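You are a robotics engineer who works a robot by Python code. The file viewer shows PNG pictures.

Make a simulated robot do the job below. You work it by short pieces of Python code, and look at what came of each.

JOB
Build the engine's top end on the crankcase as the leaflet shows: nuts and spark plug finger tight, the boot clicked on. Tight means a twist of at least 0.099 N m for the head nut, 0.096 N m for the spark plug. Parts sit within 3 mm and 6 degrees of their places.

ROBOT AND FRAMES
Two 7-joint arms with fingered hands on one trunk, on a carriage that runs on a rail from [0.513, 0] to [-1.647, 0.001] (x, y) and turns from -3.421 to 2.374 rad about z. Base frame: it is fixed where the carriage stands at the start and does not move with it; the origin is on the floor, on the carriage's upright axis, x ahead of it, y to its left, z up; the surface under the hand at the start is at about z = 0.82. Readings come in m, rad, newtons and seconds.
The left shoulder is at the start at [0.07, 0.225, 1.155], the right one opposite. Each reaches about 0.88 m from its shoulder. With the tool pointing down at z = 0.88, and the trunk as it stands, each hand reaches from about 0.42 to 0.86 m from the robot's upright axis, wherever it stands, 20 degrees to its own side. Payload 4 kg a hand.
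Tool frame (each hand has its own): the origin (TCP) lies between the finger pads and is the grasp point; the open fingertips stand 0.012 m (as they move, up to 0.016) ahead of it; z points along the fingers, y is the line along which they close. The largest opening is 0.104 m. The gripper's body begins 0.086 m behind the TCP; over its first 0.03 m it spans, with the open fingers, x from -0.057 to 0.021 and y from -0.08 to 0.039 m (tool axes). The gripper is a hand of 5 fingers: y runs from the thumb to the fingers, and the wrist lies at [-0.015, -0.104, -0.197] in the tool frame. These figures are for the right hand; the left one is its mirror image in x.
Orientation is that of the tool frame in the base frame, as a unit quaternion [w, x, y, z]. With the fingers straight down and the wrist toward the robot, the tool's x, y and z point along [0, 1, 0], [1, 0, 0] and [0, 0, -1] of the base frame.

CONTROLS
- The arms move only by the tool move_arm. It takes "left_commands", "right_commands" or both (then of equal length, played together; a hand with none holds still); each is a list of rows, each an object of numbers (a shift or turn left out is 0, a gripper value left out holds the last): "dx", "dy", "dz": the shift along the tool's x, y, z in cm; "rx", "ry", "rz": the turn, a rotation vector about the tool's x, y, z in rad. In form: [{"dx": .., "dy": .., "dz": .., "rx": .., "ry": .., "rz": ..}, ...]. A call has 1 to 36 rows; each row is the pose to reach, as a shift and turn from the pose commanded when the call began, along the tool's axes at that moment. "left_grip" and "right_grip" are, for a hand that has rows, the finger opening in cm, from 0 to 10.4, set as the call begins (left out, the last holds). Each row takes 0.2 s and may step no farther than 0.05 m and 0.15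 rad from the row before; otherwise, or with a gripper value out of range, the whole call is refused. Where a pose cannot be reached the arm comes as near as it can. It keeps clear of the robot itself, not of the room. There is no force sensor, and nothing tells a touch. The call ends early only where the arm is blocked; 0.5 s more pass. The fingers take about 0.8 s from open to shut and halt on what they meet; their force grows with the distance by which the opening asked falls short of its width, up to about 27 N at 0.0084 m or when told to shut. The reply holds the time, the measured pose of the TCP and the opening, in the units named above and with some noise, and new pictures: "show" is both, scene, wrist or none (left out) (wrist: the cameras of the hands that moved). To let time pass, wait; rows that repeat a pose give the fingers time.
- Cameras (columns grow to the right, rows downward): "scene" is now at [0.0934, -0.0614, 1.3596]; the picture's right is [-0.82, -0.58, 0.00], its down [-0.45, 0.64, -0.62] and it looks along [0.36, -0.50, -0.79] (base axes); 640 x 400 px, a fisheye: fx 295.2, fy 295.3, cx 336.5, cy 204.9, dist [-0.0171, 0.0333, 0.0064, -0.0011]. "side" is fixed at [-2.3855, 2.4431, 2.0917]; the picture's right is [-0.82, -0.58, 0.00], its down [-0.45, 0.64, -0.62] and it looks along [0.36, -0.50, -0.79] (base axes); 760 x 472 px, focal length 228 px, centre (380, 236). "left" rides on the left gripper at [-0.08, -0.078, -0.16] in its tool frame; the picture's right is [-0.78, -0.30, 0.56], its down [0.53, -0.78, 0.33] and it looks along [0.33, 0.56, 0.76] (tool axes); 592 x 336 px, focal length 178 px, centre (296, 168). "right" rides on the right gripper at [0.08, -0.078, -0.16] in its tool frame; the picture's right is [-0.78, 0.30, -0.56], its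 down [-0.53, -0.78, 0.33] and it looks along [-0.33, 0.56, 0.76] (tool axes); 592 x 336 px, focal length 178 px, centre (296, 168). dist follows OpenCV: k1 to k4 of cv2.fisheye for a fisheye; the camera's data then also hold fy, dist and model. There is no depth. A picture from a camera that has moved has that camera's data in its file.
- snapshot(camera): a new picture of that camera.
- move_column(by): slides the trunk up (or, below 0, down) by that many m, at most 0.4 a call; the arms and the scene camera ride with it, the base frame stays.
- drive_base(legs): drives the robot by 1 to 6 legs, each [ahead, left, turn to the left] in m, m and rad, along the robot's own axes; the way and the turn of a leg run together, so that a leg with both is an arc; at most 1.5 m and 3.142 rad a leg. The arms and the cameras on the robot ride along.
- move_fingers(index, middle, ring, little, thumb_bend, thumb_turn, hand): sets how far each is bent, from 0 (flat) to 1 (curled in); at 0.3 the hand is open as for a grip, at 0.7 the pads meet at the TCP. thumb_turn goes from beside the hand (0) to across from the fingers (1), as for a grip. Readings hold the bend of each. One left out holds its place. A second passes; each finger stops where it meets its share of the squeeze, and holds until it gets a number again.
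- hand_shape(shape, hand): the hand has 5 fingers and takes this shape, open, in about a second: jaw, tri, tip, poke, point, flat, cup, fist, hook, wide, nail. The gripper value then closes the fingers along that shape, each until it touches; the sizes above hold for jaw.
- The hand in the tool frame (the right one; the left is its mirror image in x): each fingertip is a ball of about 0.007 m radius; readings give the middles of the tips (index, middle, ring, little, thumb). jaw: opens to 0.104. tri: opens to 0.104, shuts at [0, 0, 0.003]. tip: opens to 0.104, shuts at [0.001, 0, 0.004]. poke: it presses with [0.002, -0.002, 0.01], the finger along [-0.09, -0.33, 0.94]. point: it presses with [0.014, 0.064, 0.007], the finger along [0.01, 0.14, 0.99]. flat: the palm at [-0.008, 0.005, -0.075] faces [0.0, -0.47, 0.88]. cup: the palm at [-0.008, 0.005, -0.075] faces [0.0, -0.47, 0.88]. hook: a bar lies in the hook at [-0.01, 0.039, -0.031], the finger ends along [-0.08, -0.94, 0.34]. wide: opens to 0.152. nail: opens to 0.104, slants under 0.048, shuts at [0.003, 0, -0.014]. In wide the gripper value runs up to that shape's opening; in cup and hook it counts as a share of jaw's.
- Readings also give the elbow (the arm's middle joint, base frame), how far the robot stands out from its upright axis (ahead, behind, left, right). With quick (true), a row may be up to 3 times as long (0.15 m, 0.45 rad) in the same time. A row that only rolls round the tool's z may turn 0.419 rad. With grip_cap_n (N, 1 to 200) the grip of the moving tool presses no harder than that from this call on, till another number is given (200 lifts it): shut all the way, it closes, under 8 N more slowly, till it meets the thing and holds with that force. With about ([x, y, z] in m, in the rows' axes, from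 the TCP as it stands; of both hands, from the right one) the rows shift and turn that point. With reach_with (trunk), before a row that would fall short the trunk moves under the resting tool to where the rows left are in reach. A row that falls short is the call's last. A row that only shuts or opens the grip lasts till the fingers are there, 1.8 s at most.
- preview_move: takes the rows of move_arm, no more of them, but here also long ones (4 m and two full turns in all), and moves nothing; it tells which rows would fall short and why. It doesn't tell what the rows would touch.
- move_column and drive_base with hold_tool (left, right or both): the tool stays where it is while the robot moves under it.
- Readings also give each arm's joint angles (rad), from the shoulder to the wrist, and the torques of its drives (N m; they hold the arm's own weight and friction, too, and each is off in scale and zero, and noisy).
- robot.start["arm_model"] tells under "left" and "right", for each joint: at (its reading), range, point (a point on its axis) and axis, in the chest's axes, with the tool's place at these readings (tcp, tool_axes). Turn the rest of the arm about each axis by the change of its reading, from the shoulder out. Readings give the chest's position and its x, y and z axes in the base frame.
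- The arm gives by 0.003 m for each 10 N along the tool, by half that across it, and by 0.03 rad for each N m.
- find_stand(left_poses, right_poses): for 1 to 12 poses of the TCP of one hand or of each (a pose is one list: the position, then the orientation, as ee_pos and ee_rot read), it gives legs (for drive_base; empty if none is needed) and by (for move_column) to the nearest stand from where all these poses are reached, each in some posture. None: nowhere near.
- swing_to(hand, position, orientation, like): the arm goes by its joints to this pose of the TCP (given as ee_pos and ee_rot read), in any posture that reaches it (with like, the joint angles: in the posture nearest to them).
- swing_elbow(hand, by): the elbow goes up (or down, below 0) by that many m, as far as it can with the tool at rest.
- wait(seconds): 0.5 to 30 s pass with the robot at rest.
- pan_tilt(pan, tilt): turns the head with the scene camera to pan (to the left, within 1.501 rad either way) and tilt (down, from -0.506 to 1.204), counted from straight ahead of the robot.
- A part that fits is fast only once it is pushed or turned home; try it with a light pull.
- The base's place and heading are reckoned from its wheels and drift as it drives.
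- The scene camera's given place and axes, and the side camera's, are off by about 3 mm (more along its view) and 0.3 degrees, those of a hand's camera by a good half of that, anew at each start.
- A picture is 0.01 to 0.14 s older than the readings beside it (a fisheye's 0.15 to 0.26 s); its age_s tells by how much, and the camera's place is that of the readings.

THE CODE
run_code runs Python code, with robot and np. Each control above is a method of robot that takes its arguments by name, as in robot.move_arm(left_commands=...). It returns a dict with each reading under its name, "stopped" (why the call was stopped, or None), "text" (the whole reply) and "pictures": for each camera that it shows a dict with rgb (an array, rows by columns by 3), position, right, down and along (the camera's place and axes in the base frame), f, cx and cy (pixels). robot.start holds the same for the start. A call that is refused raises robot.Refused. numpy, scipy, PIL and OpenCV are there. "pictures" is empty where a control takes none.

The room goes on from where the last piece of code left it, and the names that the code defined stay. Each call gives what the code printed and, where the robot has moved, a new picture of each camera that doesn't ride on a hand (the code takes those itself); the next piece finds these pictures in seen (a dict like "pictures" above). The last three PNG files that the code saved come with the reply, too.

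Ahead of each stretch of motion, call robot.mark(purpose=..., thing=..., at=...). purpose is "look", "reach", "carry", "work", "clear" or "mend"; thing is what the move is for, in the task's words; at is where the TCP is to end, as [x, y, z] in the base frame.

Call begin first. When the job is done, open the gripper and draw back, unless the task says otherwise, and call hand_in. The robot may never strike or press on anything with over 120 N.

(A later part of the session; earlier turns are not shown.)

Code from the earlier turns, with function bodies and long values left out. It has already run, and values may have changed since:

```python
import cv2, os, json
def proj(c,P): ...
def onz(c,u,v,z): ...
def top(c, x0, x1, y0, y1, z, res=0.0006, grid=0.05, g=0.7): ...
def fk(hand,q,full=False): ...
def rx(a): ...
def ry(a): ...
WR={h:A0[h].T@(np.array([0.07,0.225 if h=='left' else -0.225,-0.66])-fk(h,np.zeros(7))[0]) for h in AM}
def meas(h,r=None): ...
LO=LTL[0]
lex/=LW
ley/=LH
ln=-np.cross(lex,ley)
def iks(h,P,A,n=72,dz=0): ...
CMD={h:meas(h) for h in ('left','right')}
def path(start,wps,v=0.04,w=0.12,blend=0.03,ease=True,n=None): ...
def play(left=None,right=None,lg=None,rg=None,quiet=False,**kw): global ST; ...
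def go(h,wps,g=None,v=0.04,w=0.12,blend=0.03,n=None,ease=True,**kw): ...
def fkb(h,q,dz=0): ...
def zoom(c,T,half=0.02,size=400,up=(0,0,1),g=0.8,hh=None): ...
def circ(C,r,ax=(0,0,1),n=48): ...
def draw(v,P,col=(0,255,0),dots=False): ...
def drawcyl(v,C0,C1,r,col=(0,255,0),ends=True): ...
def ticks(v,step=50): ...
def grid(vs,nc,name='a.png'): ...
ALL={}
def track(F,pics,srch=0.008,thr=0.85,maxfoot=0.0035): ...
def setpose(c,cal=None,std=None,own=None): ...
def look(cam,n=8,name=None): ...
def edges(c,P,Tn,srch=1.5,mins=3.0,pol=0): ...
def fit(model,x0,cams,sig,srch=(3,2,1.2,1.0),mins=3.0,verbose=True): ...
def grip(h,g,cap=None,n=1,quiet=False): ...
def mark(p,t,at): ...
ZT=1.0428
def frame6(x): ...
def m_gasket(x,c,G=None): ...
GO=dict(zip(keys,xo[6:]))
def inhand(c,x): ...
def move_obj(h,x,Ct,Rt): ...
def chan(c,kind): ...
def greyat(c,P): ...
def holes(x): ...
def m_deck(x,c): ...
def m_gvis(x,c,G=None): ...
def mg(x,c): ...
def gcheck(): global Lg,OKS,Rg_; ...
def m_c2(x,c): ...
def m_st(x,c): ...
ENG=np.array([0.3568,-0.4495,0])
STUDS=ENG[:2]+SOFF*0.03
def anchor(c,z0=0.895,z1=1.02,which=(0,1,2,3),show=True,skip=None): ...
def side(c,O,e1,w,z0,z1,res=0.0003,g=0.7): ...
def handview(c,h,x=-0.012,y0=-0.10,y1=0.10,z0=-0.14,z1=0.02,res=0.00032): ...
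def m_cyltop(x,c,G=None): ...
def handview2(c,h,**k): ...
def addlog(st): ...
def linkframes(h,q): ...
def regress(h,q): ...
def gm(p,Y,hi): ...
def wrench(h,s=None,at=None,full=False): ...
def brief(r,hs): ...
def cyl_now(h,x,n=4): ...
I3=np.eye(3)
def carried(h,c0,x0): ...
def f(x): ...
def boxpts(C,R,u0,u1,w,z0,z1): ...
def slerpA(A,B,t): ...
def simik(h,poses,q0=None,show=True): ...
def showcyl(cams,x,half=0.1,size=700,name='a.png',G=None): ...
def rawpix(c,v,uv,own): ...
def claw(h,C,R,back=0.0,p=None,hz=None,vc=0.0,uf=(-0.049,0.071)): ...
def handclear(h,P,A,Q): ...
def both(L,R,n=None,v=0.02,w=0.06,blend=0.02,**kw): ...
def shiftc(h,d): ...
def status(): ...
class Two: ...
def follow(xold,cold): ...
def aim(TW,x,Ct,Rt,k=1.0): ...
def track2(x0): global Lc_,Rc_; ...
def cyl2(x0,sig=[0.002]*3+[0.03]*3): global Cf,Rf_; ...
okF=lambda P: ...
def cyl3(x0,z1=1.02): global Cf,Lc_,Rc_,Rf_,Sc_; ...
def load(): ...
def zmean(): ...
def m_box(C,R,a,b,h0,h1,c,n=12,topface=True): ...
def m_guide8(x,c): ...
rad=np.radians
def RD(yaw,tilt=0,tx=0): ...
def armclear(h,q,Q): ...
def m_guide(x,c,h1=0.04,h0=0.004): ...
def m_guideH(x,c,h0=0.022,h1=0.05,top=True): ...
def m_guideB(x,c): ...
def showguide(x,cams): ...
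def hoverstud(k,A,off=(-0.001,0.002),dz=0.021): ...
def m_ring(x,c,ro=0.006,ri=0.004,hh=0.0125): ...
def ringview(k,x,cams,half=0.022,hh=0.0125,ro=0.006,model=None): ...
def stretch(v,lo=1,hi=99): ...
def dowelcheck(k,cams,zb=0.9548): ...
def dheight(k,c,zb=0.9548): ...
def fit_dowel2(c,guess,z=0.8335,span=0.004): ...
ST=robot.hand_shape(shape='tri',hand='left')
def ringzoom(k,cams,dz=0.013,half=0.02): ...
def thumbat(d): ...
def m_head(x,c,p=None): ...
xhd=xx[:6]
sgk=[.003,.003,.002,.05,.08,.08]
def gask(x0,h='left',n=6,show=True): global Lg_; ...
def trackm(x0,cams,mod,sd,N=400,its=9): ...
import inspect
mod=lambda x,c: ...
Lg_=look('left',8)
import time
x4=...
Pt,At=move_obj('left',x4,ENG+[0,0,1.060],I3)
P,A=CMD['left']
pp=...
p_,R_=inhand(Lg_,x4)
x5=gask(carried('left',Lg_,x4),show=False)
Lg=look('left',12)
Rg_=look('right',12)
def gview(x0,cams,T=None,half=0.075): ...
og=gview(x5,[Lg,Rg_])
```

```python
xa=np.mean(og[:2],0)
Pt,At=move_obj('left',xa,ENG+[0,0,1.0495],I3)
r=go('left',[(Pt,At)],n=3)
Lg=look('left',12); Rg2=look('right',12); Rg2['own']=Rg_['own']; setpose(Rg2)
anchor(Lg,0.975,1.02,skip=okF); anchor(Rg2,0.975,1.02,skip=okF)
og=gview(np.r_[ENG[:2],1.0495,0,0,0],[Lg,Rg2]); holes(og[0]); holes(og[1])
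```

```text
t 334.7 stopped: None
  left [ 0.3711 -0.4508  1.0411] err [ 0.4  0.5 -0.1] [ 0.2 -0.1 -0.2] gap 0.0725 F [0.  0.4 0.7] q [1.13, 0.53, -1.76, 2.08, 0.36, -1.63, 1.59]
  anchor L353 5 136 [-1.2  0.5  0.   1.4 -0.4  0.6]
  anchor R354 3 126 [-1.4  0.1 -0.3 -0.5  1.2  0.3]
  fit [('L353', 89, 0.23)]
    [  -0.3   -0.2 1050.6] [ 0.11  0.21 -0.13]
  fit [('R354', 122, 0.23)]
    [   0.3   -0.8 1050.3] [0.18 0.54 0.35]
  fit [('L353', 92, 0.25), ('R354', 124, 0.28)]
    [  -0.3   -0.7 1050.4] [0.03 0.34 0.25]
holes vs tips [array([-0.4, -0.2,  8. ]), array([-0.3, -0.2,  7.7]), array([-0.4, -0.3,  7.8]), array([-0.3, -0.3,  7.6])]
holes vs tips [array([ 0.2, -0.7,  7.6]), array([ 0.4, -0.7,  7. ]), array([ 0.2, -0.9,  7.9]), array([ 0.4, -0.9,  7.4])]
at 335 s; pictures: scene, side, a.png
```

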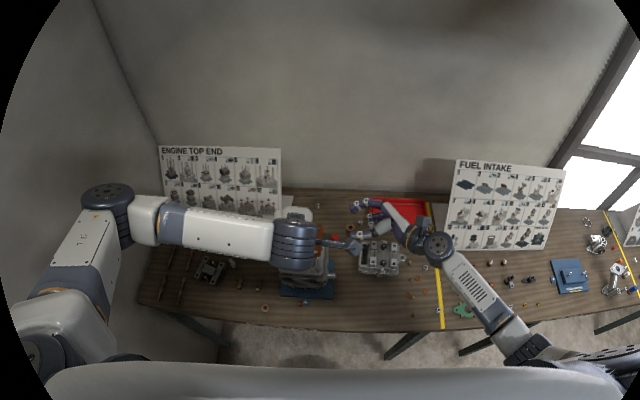

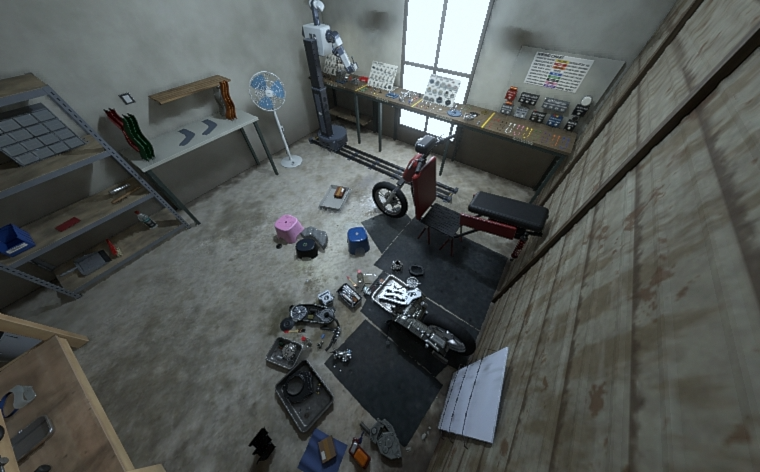

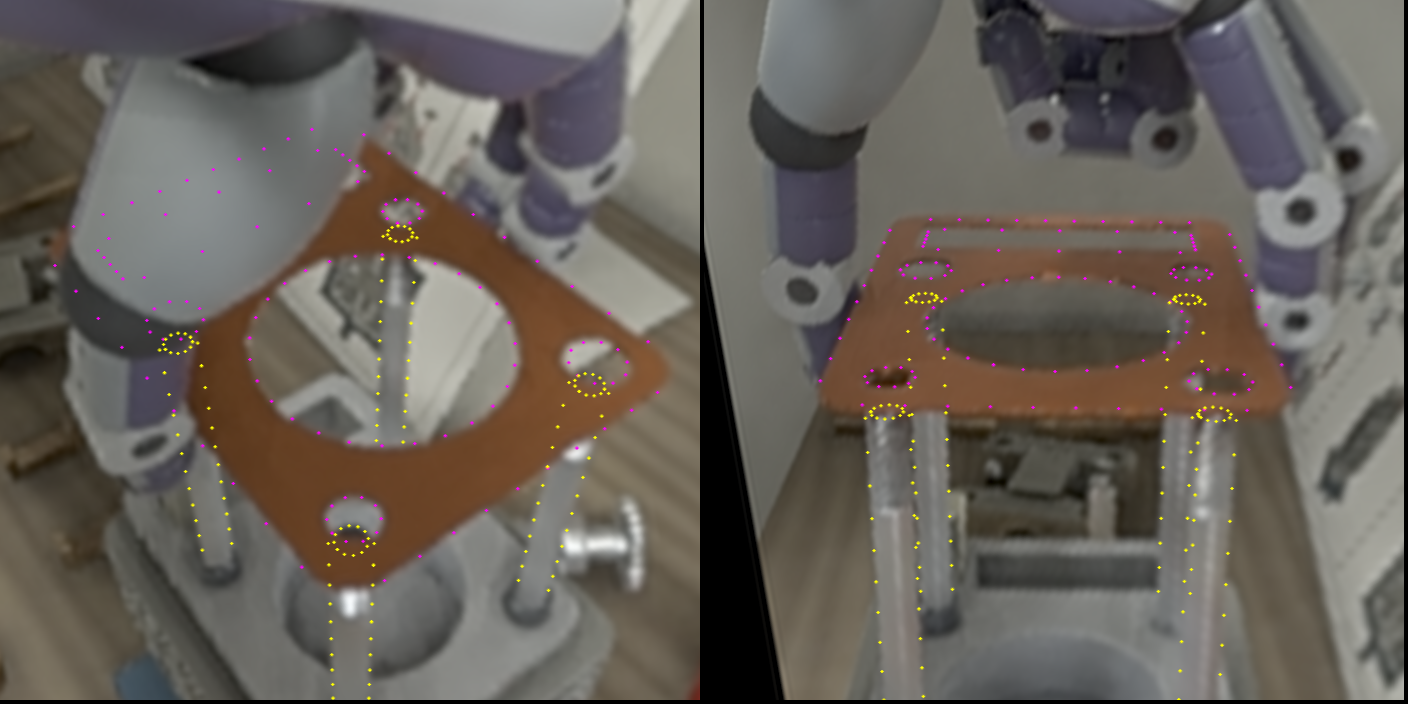

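```python
P,A=CMD['left']
r=go('left',[(P+[0,0.0004,-0.003],A),(P+[0,0.0004,-0.014],A)],n=7,blend=0.001)
Lg=look('left',8); Rg2=look('right',8); Rg2['own']=Rg_['own']; setpose(Rg2); anchor(Lg,0.975,1.02,skip=okF)
og=gview(np.r_[ENG[:2],1.0365,0,0,0],[Lg,Rg2]); holes(og[0]); holes(og[1]); print(ST['left_fingertips'])
```

```text
t 336.3 stopped: None
  left [ 0.3705 -0.4489  1.0287] err [-0.2  2.   1.5] [ 0.2  0.  -0.2] gap 0.0728 F [-0.4 -0.   0.3] q [1.11, 0.52, -1.77, 2.05, 0.33, -1.62, 1.6]
  anchor L355 10 109 [-1.8 -0.5 -0.1  0.4  0.9 -0.3]
  fit [('L355', 84, 0.27)]
    [  -2.1    1.1 1039.4] [ 0.33 -0.13  2.43]
  fit [('R356', 120, 0.29)]
    [  -0.4    0.1 1037.3] [ 0.06 -0.29 -0.08]
  fit [('L355', 85, 0.3), ('R356', 120, 0.3)]
    [  -0.6    0.  1037.3] [0.17 0.1  0.11]
holes vs tips [array([-2.3,  1.3, -4.7]), array([-1.9,  1.3, -4.6]), array([-2.2,  1. , -2.2]), array([-1.9,  1. , -2.1])]
holes vs tips [array([-0.4,  0.1, -5.6]), array([-0.3,  0.1, -5.3]), array([-0.4,  0.1, -5.7]), array([-0.3,  0.1, -5.4])]
[[-0.0096, 0.0459, 0.0045], [0.009, 0.0449, 0.0042], [0.0254, -0.0069, -0.0565], [0.0352, -0.0072, -0.0634], [-0.0001, -0.0457, 0.0022]]
at 336 s; pictures: scene, side, a.png
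```

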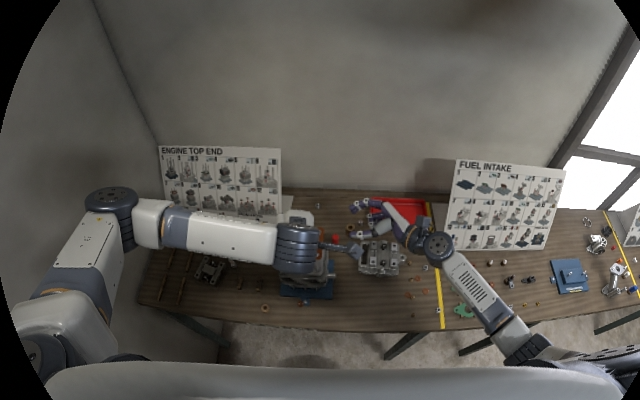

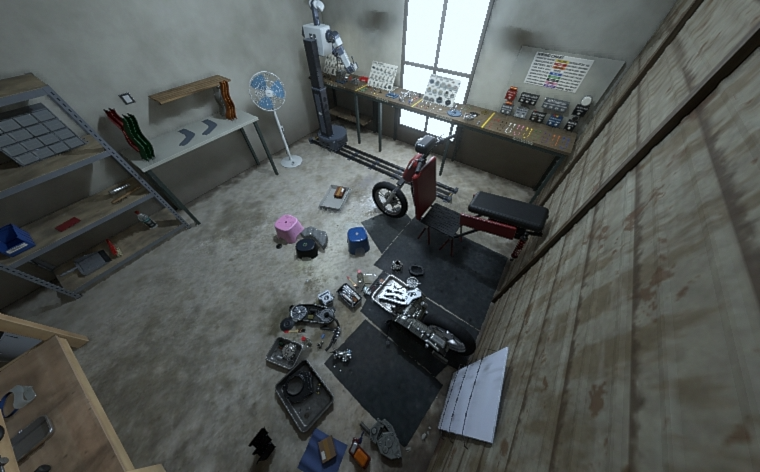

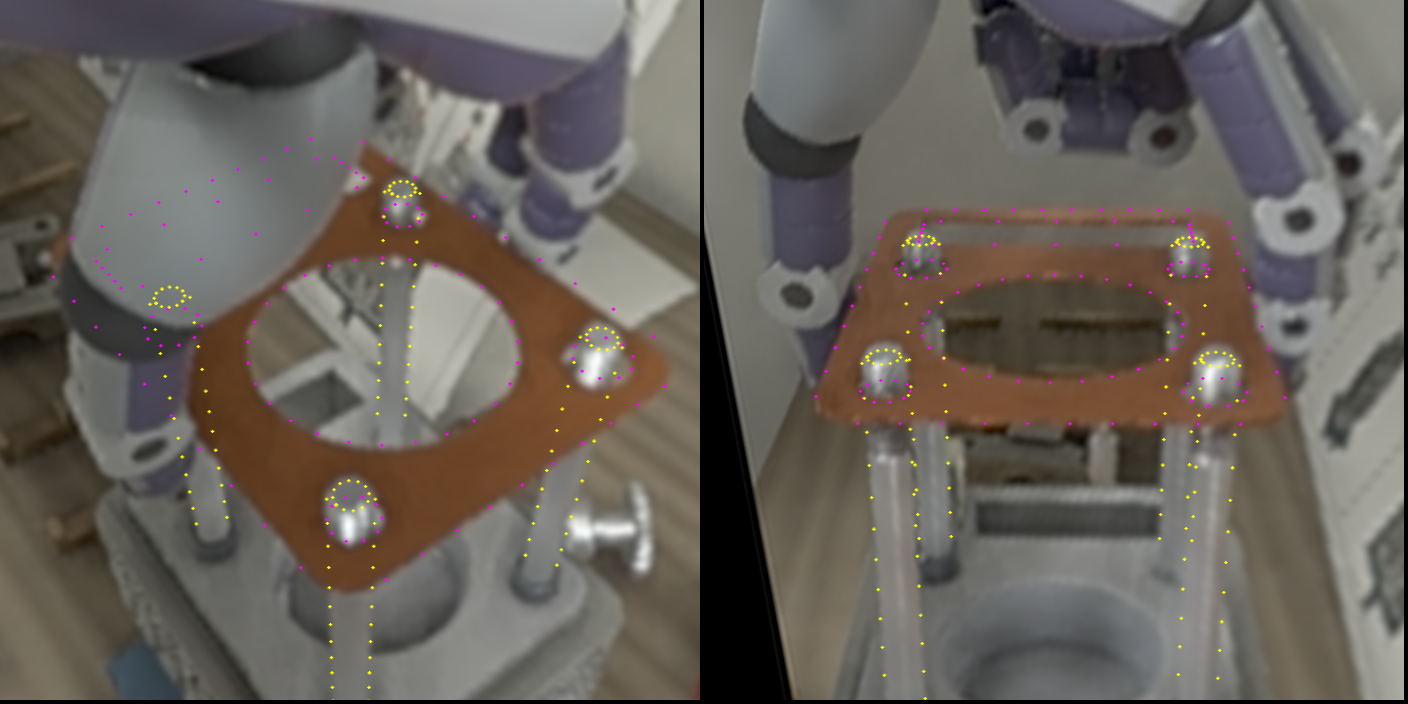

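```python
P,A=CMD['left']
r=go('left',[(P+[0,0,-0.021],A)],n=5)
mark('clear','orange head gasket',P+[0,0,-0.021])
r=grip('left',10.2,n=3)
Lg=look('left',8); Rg2=look('right',8); Rg2['own']=Rg_['own']; setpose(Rg2); anchor(Lg,0.975,1.02,skip=okF)
og=gview(np.r_[ENG[:2],0.957,0,0,0],[Lg,Rg2],T=ENG+[0.01,0,0.975],half=0.08)
```

```text
t 337.8 stopped: None
  left [ 0.3711 -0.4495  1.0069] err [0.4 1.4 0.7] [ 0.2  0.  -0.2] gap 0.0728 F [-0.3 -0.3 -0.8] q [1.09, 0.51, -1.81, 2.01, 0.3, -1.58, 1.62]
t 339.4 stopped: None
  left [ 0.3712 -0.4494  1.0068] err [0.5 1.5 0.6] [ 0.2  0.  -0.2] gap 0.0982 F [-0.2  0.   0.2] q [1.09, 0.51, -1.81, 2.01, 0.29, -1.58, 1.62]
   tips [[-0.0089, 0.0575, 0.0026], [0.0098, 0.0581, 0.0045], [0.0251, -0.0068, -0.0567], [0.0359, -0.0074, -0.0625], [-0.0003, -0.0576, 0.0015]]
  anchor L357 12 43 [ 0.5 -0.   0.2  0.1 -0.8  0.2]
  fit [('L357', 107, 0.24)]
    [  0.4   0.1 955.8] [0.11 0.27 0.12]
  fit [('R358', 122, 0.19)]
    [  0.6   0.1 955.9] [ 0.73 -0.08 -0.54]
  fit [('L357', 107, 0.25), ('R358', 121, 0.23)]
    [  0.4   0.2 956. ] [ 0.46 -0.   -0.37]
at 339 s; pictures: scene, side, a.png
```

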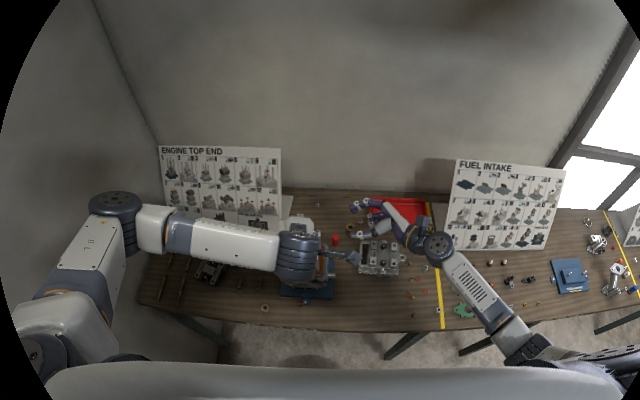

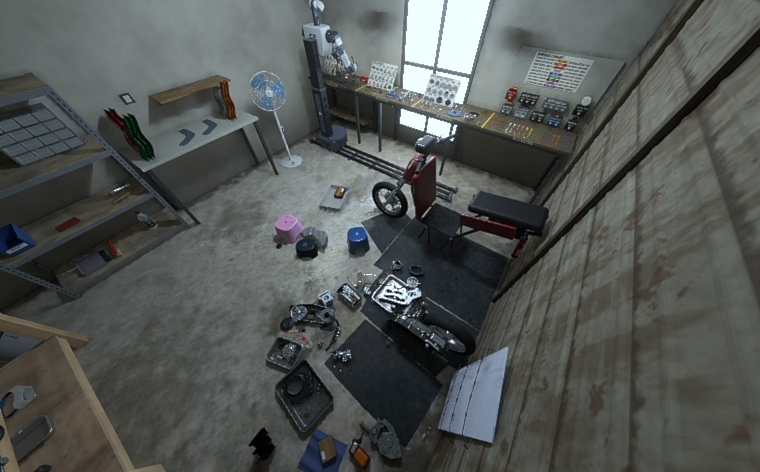

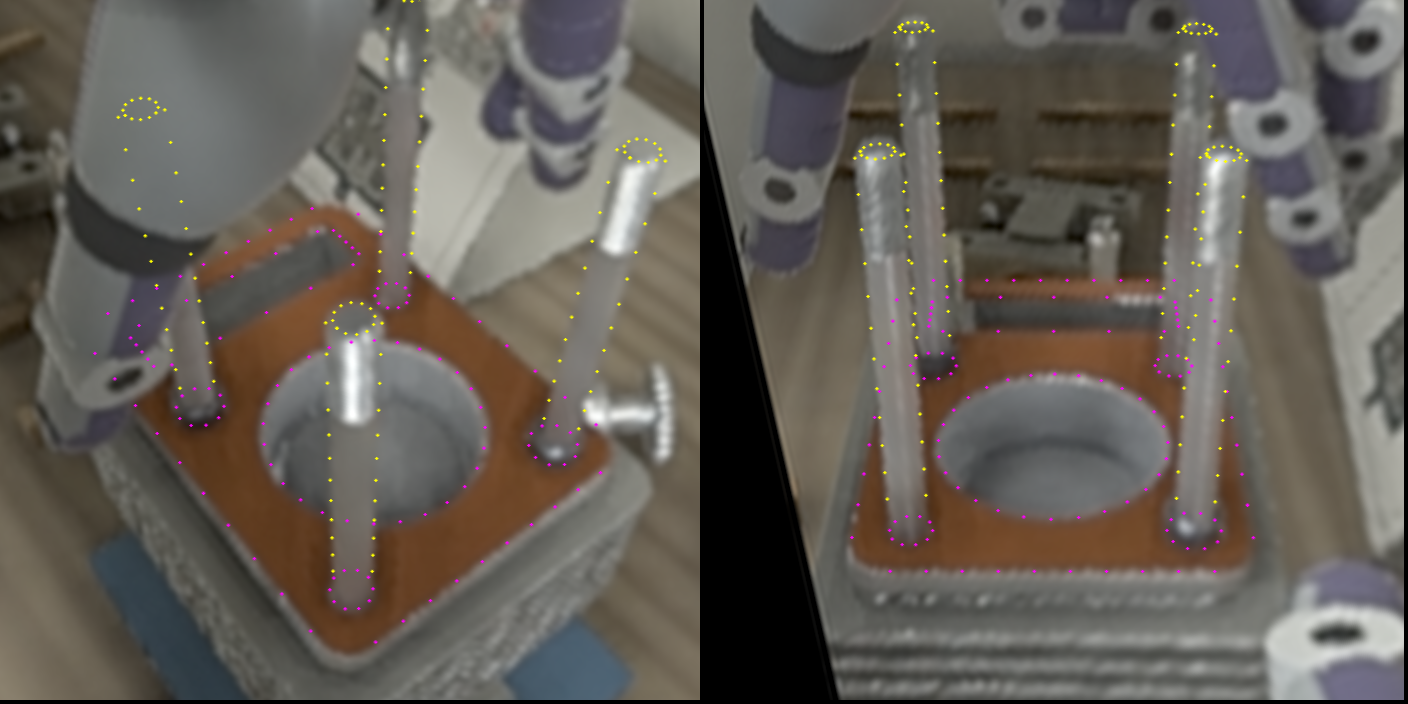

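```python
Chd=np.array([0.1484,-0.5162,0.85])
cands=[]
for k,c in ALL.items():
    try:
        d=np.linalg.norm(c['position']-Chd); uv=proj(c,Chd)
        if d<0.36 and 40<uv[0]<c['rgb'].shape[1]-40 and 30<uv[1]<c['rgb'].shape[0]-30 and (Chd-c['position'])@c['along']>0: cands.append((k,round(float(d),3)))
    except Exception as e: pass
print(cands)
vs=[]
for k in ['L254','R308','L287']:
    v=zoom(ALL[k],Chd,0.095,620,g=0.7); cv2.putText(v['rgb'],k,(5,15),cv2.FONT_HERSHEY_PLAIN,1,(255,255,0),1); vs.append(v)
grid(vs,3,'a.png')
S=ALL['S340']; top(S,-0.03,0.48,-0.78,-0.29,0.825,res=0.0005).save('b.png')
print([m for m in dir(Two) if not m.startswith('__')])
```

```text
[('R193', 0.336), ('R195', 0.304), ('R197', 0.304), ('R199', 0.306), ('R200', 0.314), ('R202', 0.314), ('R203', 0.314), ('R204', 0.32), ('R205', 0.303), ('R207', 0.315), ('R208', 0.315), ('R210', 0.315), ('R219', 0.3), ('R221', 0.293), ('R224', 0.293), ('R226', 0.291), ('R228', 0.291), ('R240', 0.279), ('R242', 0.233), ('R244', 0.232), ('R247', 0.232), ('R249', 0.233), ('R251', 0.233), ('L254', 0.268), ('R255', 0.315), ('L256', 0.225), ('L257', 0.225), ('L258', 0.225), ('R259', 0.315), ('R262', 0.315), ('R264', 0.315), ('R267', 0.315), ('R269', 0.315), ('R271', 0.315), ('R275', 0.315), ('R277', 0.315), ('R279', 0.315), ('R280', 0.315), ('R281', 0.315), ('R284', 0.315), ('R286', 0.317), ('R288', 0.316), ('R291', 0.317), ('R298', 0.317), ('R301', 0.317), ('R302', 0.316), ('R303', 0.316), ('R305', 0.316), ('R308', 0.317), ('R318', 0.316), ('R320', 0.316), ('R322', 0.317), ('R324', 0.316), ('R325', 0.317), ('R327', 0.254), ('R329', 0.256), ('R331', 0.262), ('R337', 0.301), ('R342', 0.301), ('R352', 0.3), ('R354', 0.3), ('R356', 0.3), ('L357', 0.35), ('R358', 0.3)]
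['go', 'hands', 'plan']
at 339 s; pictures: a.png, b.png
```

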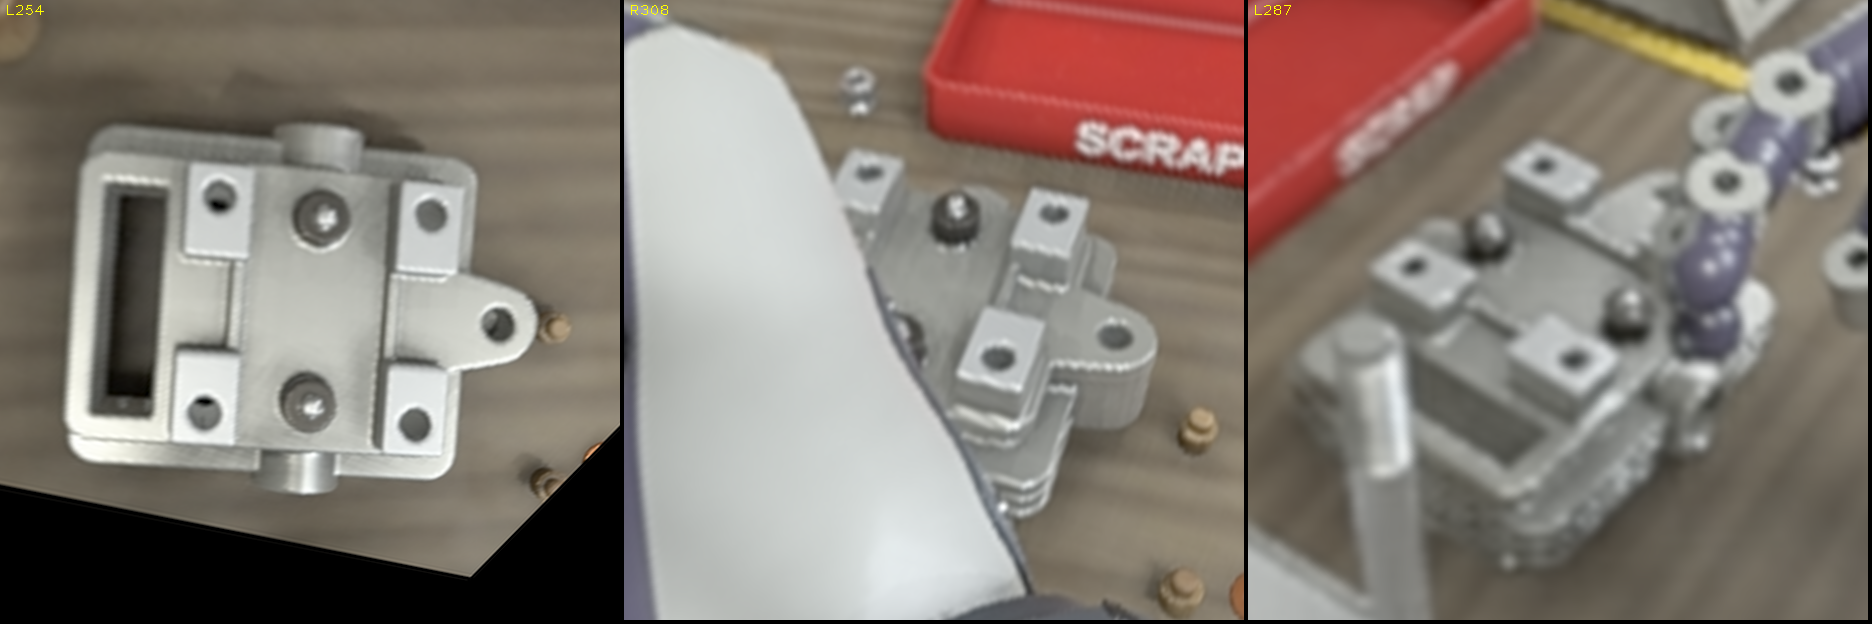

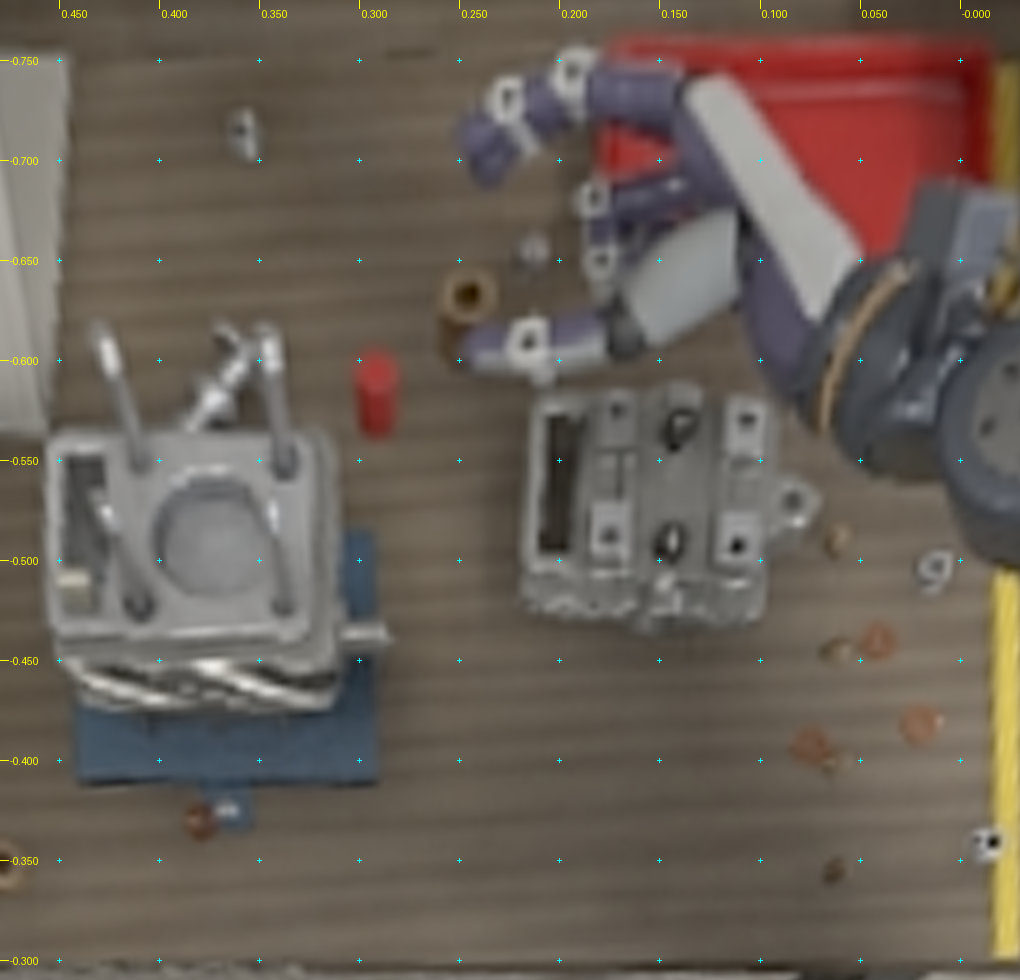

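```python
Cq,Rq=frame6(xhd); print(Cq,Rq[:,0])
Pb=Cq+Rq@[-0.072,0,-0.032]
vs=[]
for k in ['L254','L256','R308','R242','R327','R331','R358','R240']:
    v=stretch(zoom(ALL[k],Pb,0.032,450,g=0.7),0.5,99); ticks(v,50); cv2.putText(v['rgb'],k,(5,45),cv2.FONT_HERSHEY_PLAIN,1,(255,255,0),1)
    draw(v,circ(Cq+Rq@[-0.0566,0,-0.0134],0.0115,n=24),dots=True); draw(v,circ([0.068,-0.505,0.837],0.003,n=10),(255,0,255),dots=True); draw(v,circ([0.068,-0.505,0.821],0.005,n=10),(255,0,255),dots=True); vs.append(v); print(k,ALL[k]['position'].round(3))
grid(vs,4,'a.png'); VS=vs
T,A,P,X=fk('right',ST['right_joint angles'],True); print('q7 axis in tool',A.T@X[6],'wrist',A.T@(P[5]-T),A.T@(P[6]-T)); print(fkb('left',ST['left_joint angles'])[2])
```

```text
[ 0.1484 -0.5162  0.872 ] [ 0.9972 -0.0743 -0.0007]
L254 [ 0.179 -0.525  1.116]
L256 [ 0.187 -0.52   1.071]
R308 [ 0.095 -0.309  1.084]
R242 [ 0.157 -0.372  1.033]
R327 [ 0.182 -0.447  1.092]
R331 [ 0.191 -0.451  1.101]
R358 [ 0.122 -0.453  1.143]
R240 [ 0.156 -0.369  1.087]
q7 axis in tool [-0.0001  0.6019  0.7986] wrist [-0.015  -0.1044 -0.1973] [-0.015  -0.0713 -0.1534]
[[ 0.427  -0.0636  1.4256]
 [ 0.497  -0.0609  1.4256]
 [ 0.5497 -0.1378  1.3841]
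 [ 0.656  -0.3239  1.2788]
 [ 0.5582 -0.3393  1.2458]
 [ 0.3457 -0.3368  1.199 ]
 [ 0.3548 -0.3716  1.1573]]
at 339 s; pictures: a.png
```

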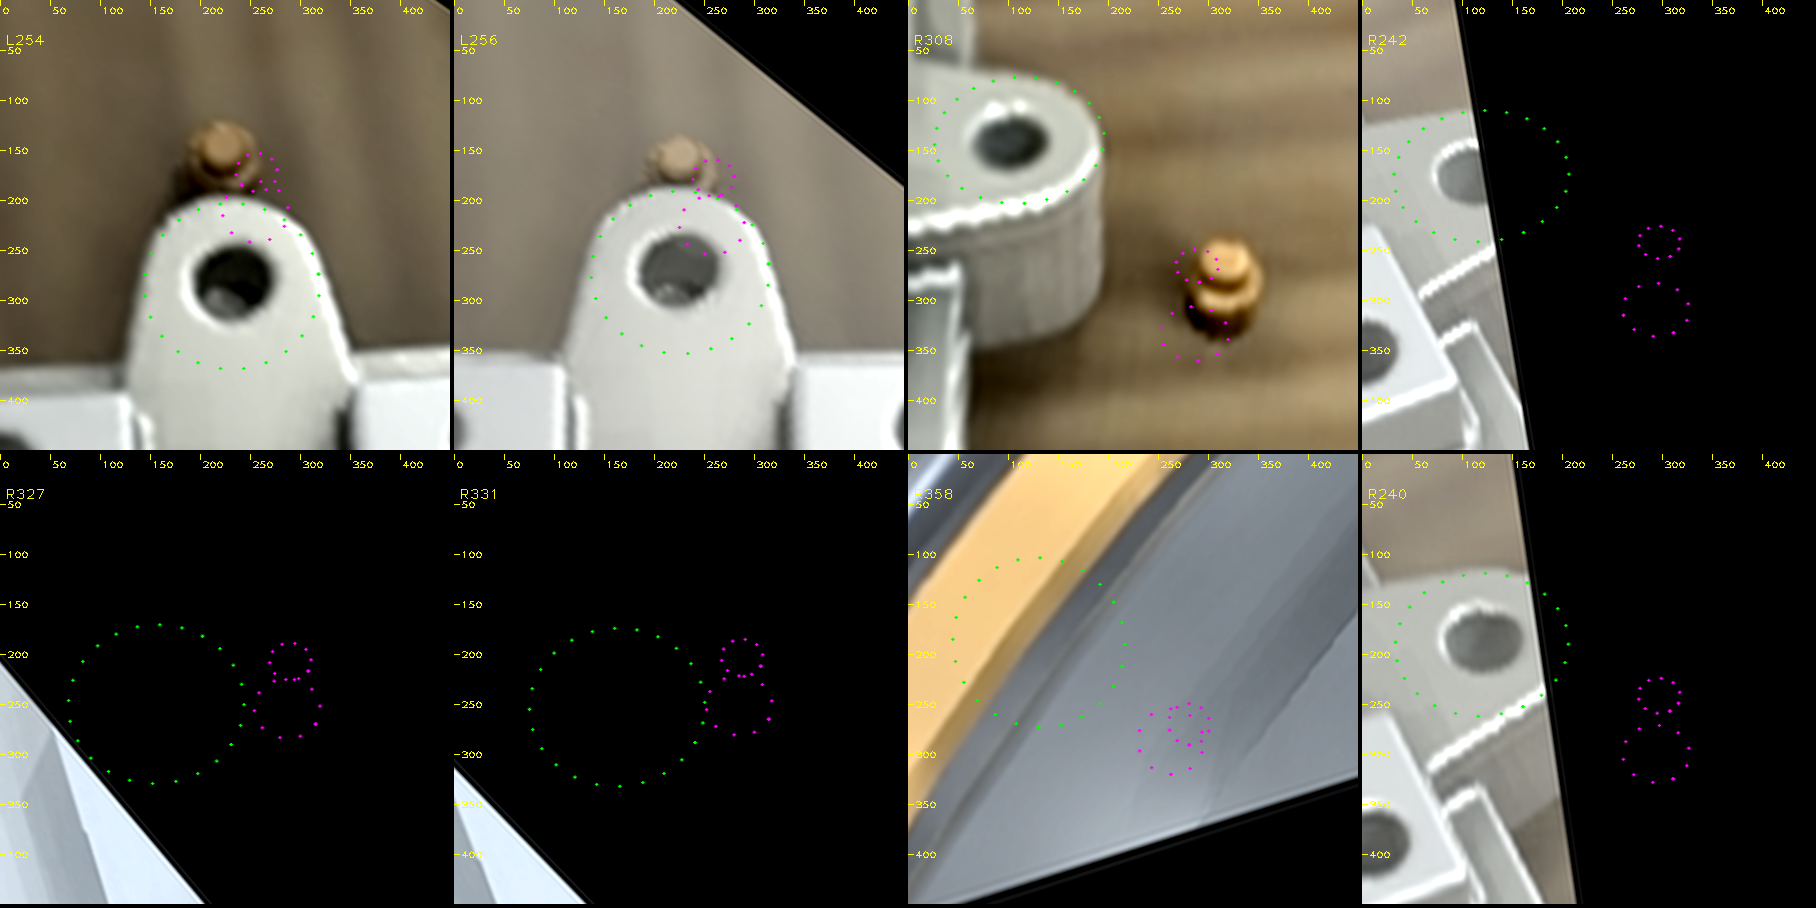

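```python
def tri3(obs_):
    M=np.zeros((3,3)); b=np.zeros(3)
    for v,(u_,w_) in obs_:
        d=v['along']+(u_-v['cx'])/v['f']*v['right']+(w_-v['cy'])/v['f']*v['down']; d/=np.linalg.norm(d); Pm=np.eye(3)-np.outer(d,d); M+=Pm; b+=Pm@v['position']
    X=np.linalg.solve(M,b); return X,[(proj(v,X)-uv).round(1) for v,uv in obs_]
peg,e=tri3([(VS[0],(222,147)),(VS[1],(224,160)),(VS[2],(318,261))]); print(peg,e,Rq.T@(peg-Cq))
dF=np.array([0,.88,.47]); nF=np.array([0,-.47,.88]); dF/=np.linalg.norm(dF); nF/=np.linalg.norm(nF)
def flatA(h,R,phi,iota):
    """palm faces the head; fingers down, leaning forward by phi, tips inward by iota"""
    s=1 if h=='right' else -1
    d=np.array([0,0,-1.]); n=np.array([s,0,0.]); W=np.c_[np.cross(d,n),d,n]; T=np.c_[np.cross(dF,nF),dF,nF]
    return R@rx(-rad(phi))@ry(-s*rad(iota))@W@T.T
def flatP(h,C,R,tipuvn,phi,iota,tipt=None):
    A=flatA(h,R,phi,iota); t=np.array(tipt if tipt is not None else [-0.003*(1 if h=='right' else -1),0.106,-0.019]); return C+R@np.array(tipuvn)-A@t,A
print(flatA('left',I3,10,10)@dF,flatA('right',I3,10,10)@dF,flatA('left',I3,0,0)@[-1,0,0])
tipsS=[np.r_[p,z] for p in STUDS for z in (1.045,1.0)]+[np.array([0.308,y,0.945]) for y in (-0.40,-0.45,-0.5)]
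for phi in (-20,-10,0,10,20):
  for iota in (6,10):
    out=[]
    for h,tp in (('left',[0.078,0,-0.039]),('right',[-0.0736,0,-0.034])):
        for (C_,R_) in ((Cq,Rq),(ENG+[0,0,1.11],I3),(ENG+[0,0,1.007],I3)):
            P,A=flatP(h,C_,R_,tp,phi,iota); o=iks(h,P,A,36)
            out.append('%s %2d m%.2f'%(h[0],len(o),o[:,10].max() if len(o) else 0))
    P,A=flatP('left',Cq,Rq,[0.078,0,-0.039],phi,iota)
    print(phi,iota,out,'wrist',(P+A@WR['left']).round(3),'clear',round(min(handclear('left',P,A,Q) for Q in tipsS),3))
```

```text
[ 0.0625 -0.5093  0.8326] [array([-0.2,  5.1]), array([ 2.5, -0.1]), array([ 4.7, -2.9])] [-0.0862  0.0004 -0.0394]
[-0.1736 -0.171  -0.9698] [ 0.1736 -0.171  -0.9698] [ 0. -1.  0.]
-20 6 ['l  0 m0.00', 'l 20 m0.74', 'l 24 m0.82', 'r 52 m0.88', 'r 25 m0.89', 'r 29 m0.85'] wrist [ 0.306 -0.607  1.083] clear 0.038
-20 10 ['l  0 m0.00', 'l 22 m0.77', 'l 24 m0.86', 'r 54 m0.86', 'r 26 m0.87', 'r 28 m0.90'] wrist [ 0.325 -0.606  1.077] clear 0.031
-10 6 ['l 31 m0.43', 'l 24 m0.68', 'l 24 m0.82', 'r 45 m1.02', 'r 25 m0.71', 'r 31 m0.84'] wrist [ 0.31  -0.562  1.093] clear 0.035
-10 10 ['l 32 m0.46', 'l 24 m0.69', 'l 26 m0.83', 'r 51 m1.04', 'r 27 m0.69', 'r 33 m0.83'] wrist [ 0.328 -0.562  1.086] clear 0.027
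0 6 ['l 31 m0.56', 'l 22 m0.51', 'l 26 m0.65', 'r 39 m1.11', 'r 28 m0.55', 'r 31 m0.68'] wrist [ 0.313 -0.516  1.095] clear 0.004
0 10 ['l 32 m0.59', 'l 25 m0.52', 'l 28 m0.66', 'r 40 m1.14', 'r 27 m0.53', 'r 32 m0.67'] wrist [ 0.331 -0.518  1.088] clear -0.004
10 6 ['l 31 m0.64', 'l 28 m0.35', 'l 28 m0.51', 'r 34 m0.96', 'r 26 m0.40', 'r 30 m0.55'] wrist [ 0.316 -0.471  1.089] clear -0.015
10 10 ['l 32 m0.68', 'l 29 m0.37', 'l 28 m0.53', 'r 38 m0.99', 'r 29 m0.39', 'r 29 m0.54'] wrist [ 0.334 -0.474  1.082] clear -0.032
20 6 ['l 29 m0.66', 'l 29 m0.22', 'l 29 m0.40', 'r 35 m0.86', 'r 30 m0.29', 'r 28 m0.45'] wrist [ 0.32  -0.428  1.075] clear -0.02
20 10 ['l 32 m0.69', 'l 30 m0.25', 'l 32 m0.43', 'r 37 m0.90', 'r 30 m0.27', 'r 27 m0.45'] wrist [ 0.338 -0.431  1.069] clear -0.027
at 339 s; pictures: none, as the robot has not moved
```

```python
S=ALL['S340']; print(LO,lex,ley,ln)
def ray(c,uv):
    p=onz(c,np.array(uv,float),0.0); d=p-c['position']; return d/np.linalg.norm(d)
def onleaf(c,uv):
    d=ray(c,uv); return c['position']+d*((LO-c['position'])@ln)/(d@ln)
for uv in [(445,250),(544,249),(457.5,159),(565.5,170.5),(171,230),(282,242),(159,146),(280.5,148)]: print(uv,onleaf(S,uv).round(3),onz(S,np.array(uv,float),0.821).round(3))
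for iota in (4,8):
  for phi in (-8,0,10):
    P,A=flatP('right',Cq,Rq,[-0.0736,0,-0.038],phi,iota); print(iota,phi,'wrist',(P+A@WR['right']).round(3),'cam',(P+A@[0.08,-0.078,-0.16]).round(3),'flange',(P+A@[-0.015,-0.045,-0.12]).round(3))
v=zoom(S,np.array([-0.03,-0.62,0.93]),0.25,700); grid([v],1)
```

```text
[ 0.8674 -0.7347  1.0902] [-0.9981  0.0611  0.    ] [ 0.03    0.49   -0.8712] [0.0533 0.8696 0.4909]
Traceback (most recent call last):
  File "code203", line 6, in <module>
    for uv in [(445,250),(544,249),(457.5,159),(565.5,170.5),(171,230),(282,242),(159,146),(280.5,148)]: print(uv,onleaf(S,uv).round(3),onz(S,np.array(uv,float),0.821).round(3))
                                                                                                                  ~~~~~~^^^^^^
  File "code203", line 5, in onleaf
    d=ray(c,uv); return c['position']+d*((LO-c['position'])@ln)/(d@ln)
  File "code203", line 3, in ray
    p=onz(c,np.array(uv,float),0.0); d=p-c['position']; return d/np.linalg.norm(d)
TypeError: onz() missing 1 required positional argument: 'z'
at 339 s; pictures: none, as the robot has not moved
```

```python
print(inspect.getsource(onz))
def ray_(c,uv):
    p=onz(c,uv[0],uv[1],0.0); d=p-c['position']; return d/np.linalg.norm(d)
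def onleaf(c,uv):
    d=ray_(c,uv); return c['position']+d*((LO-c['position'])@ln)/(d@ln)
for uv in [(445,250),(544,249),(457.5,159),(565.5,170.5),(171,230),(282,242),(159,146),(280.5,148)]: print(uv,onleaf(S,uv).round(3),onz(S,uv[0],uv[1],0.821).round(3),onz(S,uv[0],uv[1],1.09).round(3))
for iota in (4,8):
  for phi in (-8,0,10):
    P,A=flatP('right',Cq,Rq,[-0.0736,0,-0.038],phi,iota); print(iota,phi,'wrist',(P+A@WR['right']).round(3),'cam',(P+A@[0.08,-0.078,-0.16]).round(3),'flange',(P+A@[-0.015,-0.045,-0.12]).round(3))
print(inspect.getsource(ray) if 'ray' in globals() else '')
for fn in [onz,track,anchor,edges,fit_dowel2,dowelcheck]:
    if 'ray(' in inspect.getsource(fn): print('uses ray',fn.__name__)
```

```text
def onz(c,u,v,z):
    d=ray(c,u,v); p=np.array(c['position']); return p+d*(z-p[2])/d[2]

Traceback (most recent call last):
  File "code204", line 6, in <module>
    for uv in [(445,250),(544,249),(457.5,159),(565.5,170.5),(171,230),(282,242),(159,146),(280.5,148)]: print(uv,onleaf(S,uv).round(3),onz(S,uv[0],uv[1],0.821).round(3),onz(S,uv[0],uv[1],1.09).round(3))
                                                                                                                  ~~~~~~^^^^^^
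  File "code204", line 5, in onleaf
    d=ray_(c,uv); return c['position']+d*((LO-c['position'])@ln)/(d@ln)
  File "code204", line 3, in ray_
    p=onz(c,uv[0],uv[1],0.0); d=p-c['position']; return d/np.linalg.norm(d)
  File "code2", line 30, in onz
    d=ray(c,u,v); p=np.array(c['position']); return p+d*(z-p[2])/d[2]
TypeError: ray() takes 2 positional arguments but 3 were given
at 339 s; pictures: none, as the robot has not moved
```

```python
import linecache
src=''.join(linecache.getlines('code2')); i=src.index('def ray('); j=src.index('\ndef ',i+5); print(src[i:j])
alts=[n for n in range(3,203) if 'def ray(' in ''.join(linecache.getlines('code%d'%n))]; print(alts)
exec(src[i:j])
def onleaf(c,uv):
    d=ray(c,*uv); return c['position']+d*((LO-c['position'])@ln)/(d@ln)
for uv in [(445,250),(544,249),(457.5,159),(565.5,170.5),(171,230),(282,242),(159,146),(280.5,148)]: print(uv,onleaf(S,uv).round(3),onz(S,uv[0],uv[1],0.821).round(3),onz(S,uv[0],uv[1],1.09).round(3))
for iota in (4,8):
  for phi in (-8,0,10):
    P,A=flatP('right',Cq,Rq,[-0.0736,0,-0.038],phi,iota); print(iota,phi,'wrist',(P+A@WR['right']).round(3),'cam',(P+A@[0.08,-0.078,-0.16]).round(3),'flange',(P+A@[-0.015,-0.045,-0.12]).round(3))
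# names I may have shadowed just now
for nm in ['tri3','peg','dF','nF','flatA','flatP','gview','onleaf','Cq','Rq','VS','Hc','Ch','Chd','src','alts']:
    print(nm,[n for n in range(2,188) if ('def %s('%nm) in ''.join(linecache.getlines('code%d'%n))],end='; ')
```

```text
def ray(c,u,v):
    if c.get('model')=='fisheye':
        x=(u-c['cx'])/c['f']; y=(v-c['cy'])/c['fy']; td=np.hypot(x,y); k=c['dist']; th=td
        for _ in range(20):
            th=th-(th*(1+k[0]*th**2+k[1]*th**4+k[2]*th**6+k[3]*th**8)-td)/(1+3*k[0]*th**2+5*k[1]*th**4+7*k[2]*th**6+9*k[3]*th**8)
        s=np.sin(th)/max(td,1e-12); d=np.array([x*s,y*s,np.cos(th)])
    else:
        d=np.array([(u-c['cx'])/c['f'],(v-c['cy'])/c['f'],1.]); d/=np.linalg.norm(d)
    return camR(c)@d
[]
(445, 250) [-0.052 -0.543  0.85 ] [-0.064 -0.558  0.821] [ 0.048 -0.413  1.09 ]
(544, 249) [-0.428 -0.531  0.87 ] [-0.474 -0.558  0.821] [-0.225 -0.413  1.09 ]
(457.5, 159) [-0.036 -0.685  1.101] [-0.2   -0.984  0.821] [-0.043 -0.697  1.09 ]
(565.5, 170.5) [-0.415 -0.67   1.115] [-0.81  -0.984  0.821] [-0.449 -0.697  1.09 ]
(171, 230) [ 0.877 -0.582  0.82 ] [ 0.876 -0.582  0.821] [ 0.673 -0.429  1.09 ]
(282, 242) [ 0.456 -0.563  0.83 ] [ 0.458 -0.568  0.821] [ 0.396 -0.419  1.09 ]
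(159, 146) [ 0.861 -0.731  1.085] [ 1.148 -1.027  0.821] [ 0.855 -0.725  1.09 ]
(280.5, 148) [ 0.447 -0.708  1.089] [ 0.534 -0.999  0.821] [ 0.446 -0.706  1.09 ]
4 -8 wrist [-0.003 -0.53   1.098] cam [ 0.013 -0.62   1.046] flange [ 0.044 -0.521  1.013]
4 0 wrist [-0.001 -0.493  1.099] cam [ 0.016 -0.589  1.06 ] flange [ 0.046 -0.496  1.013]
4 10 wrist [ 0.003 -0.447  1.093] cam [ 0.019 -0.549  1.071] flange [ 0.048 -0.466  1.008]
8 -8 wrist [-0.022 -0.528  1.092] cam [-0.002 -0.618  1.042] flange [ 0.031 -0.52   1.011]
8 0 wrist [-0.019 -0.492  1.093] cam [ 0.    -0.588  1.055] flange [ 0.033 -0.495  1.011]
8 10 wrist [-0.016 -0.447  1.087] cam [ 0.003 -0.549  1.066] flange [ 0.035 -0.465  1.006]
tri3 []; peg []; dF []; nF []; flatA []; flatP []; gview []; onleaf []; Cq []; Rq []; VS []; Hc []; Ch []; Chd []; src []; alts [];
at 339 s; pictures: none, as the robot has not moved
```

```python
mark('reach','cylinder head',flatP('right',Cq,Rq,[-0.0736,0,-0.038],0,8)[0])
ST=robot.hand_shape(shape='flat',hand='right'); print(ST['right_fingertips'],ST['right_bend'])
TF=np.array(ST['right_fingertips']); print('lateral, along d, along n'); print(np.c_[TF[:,0],(TF-[-0.008,0.005,-0.075])@dF,(TF-[-0.008,0.005,-0.075])@nF])
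Lc=look('left',6); Rc_=look('right',6); S=look('scene',6)
P,A=meas('right'); vs=[zoom(S,P+A@[0,0.03,-0.07],0.14,600),zoom(Rc_,P+A@[0,0.05,-0.05],0.1,600)]; grid(vs,2)
```

```text
[[0.0124, 0.0943, -0.023], [-0.0105, 0.1031, -0.0165], [-0.0321, 0.093, -0.0188], [-0.0559, 0.0673, -0.0288], [0.0462, 0.0543, -0.046]] [0.01, 0.03, 0.05, 0.14, 0.34, 0.19]
lateral, along d, along n
[[ 0.0124  0.1033  0.0038]
 [-0.0105  0.1141  0.0054]
 [-0.0321  0.1041  0.0081]
 [-0.0559  0.0767  0.0114]
 [ 0.0462  0.0571  0.0024]]
at 340 s; pictures: scene, side, a.png
```

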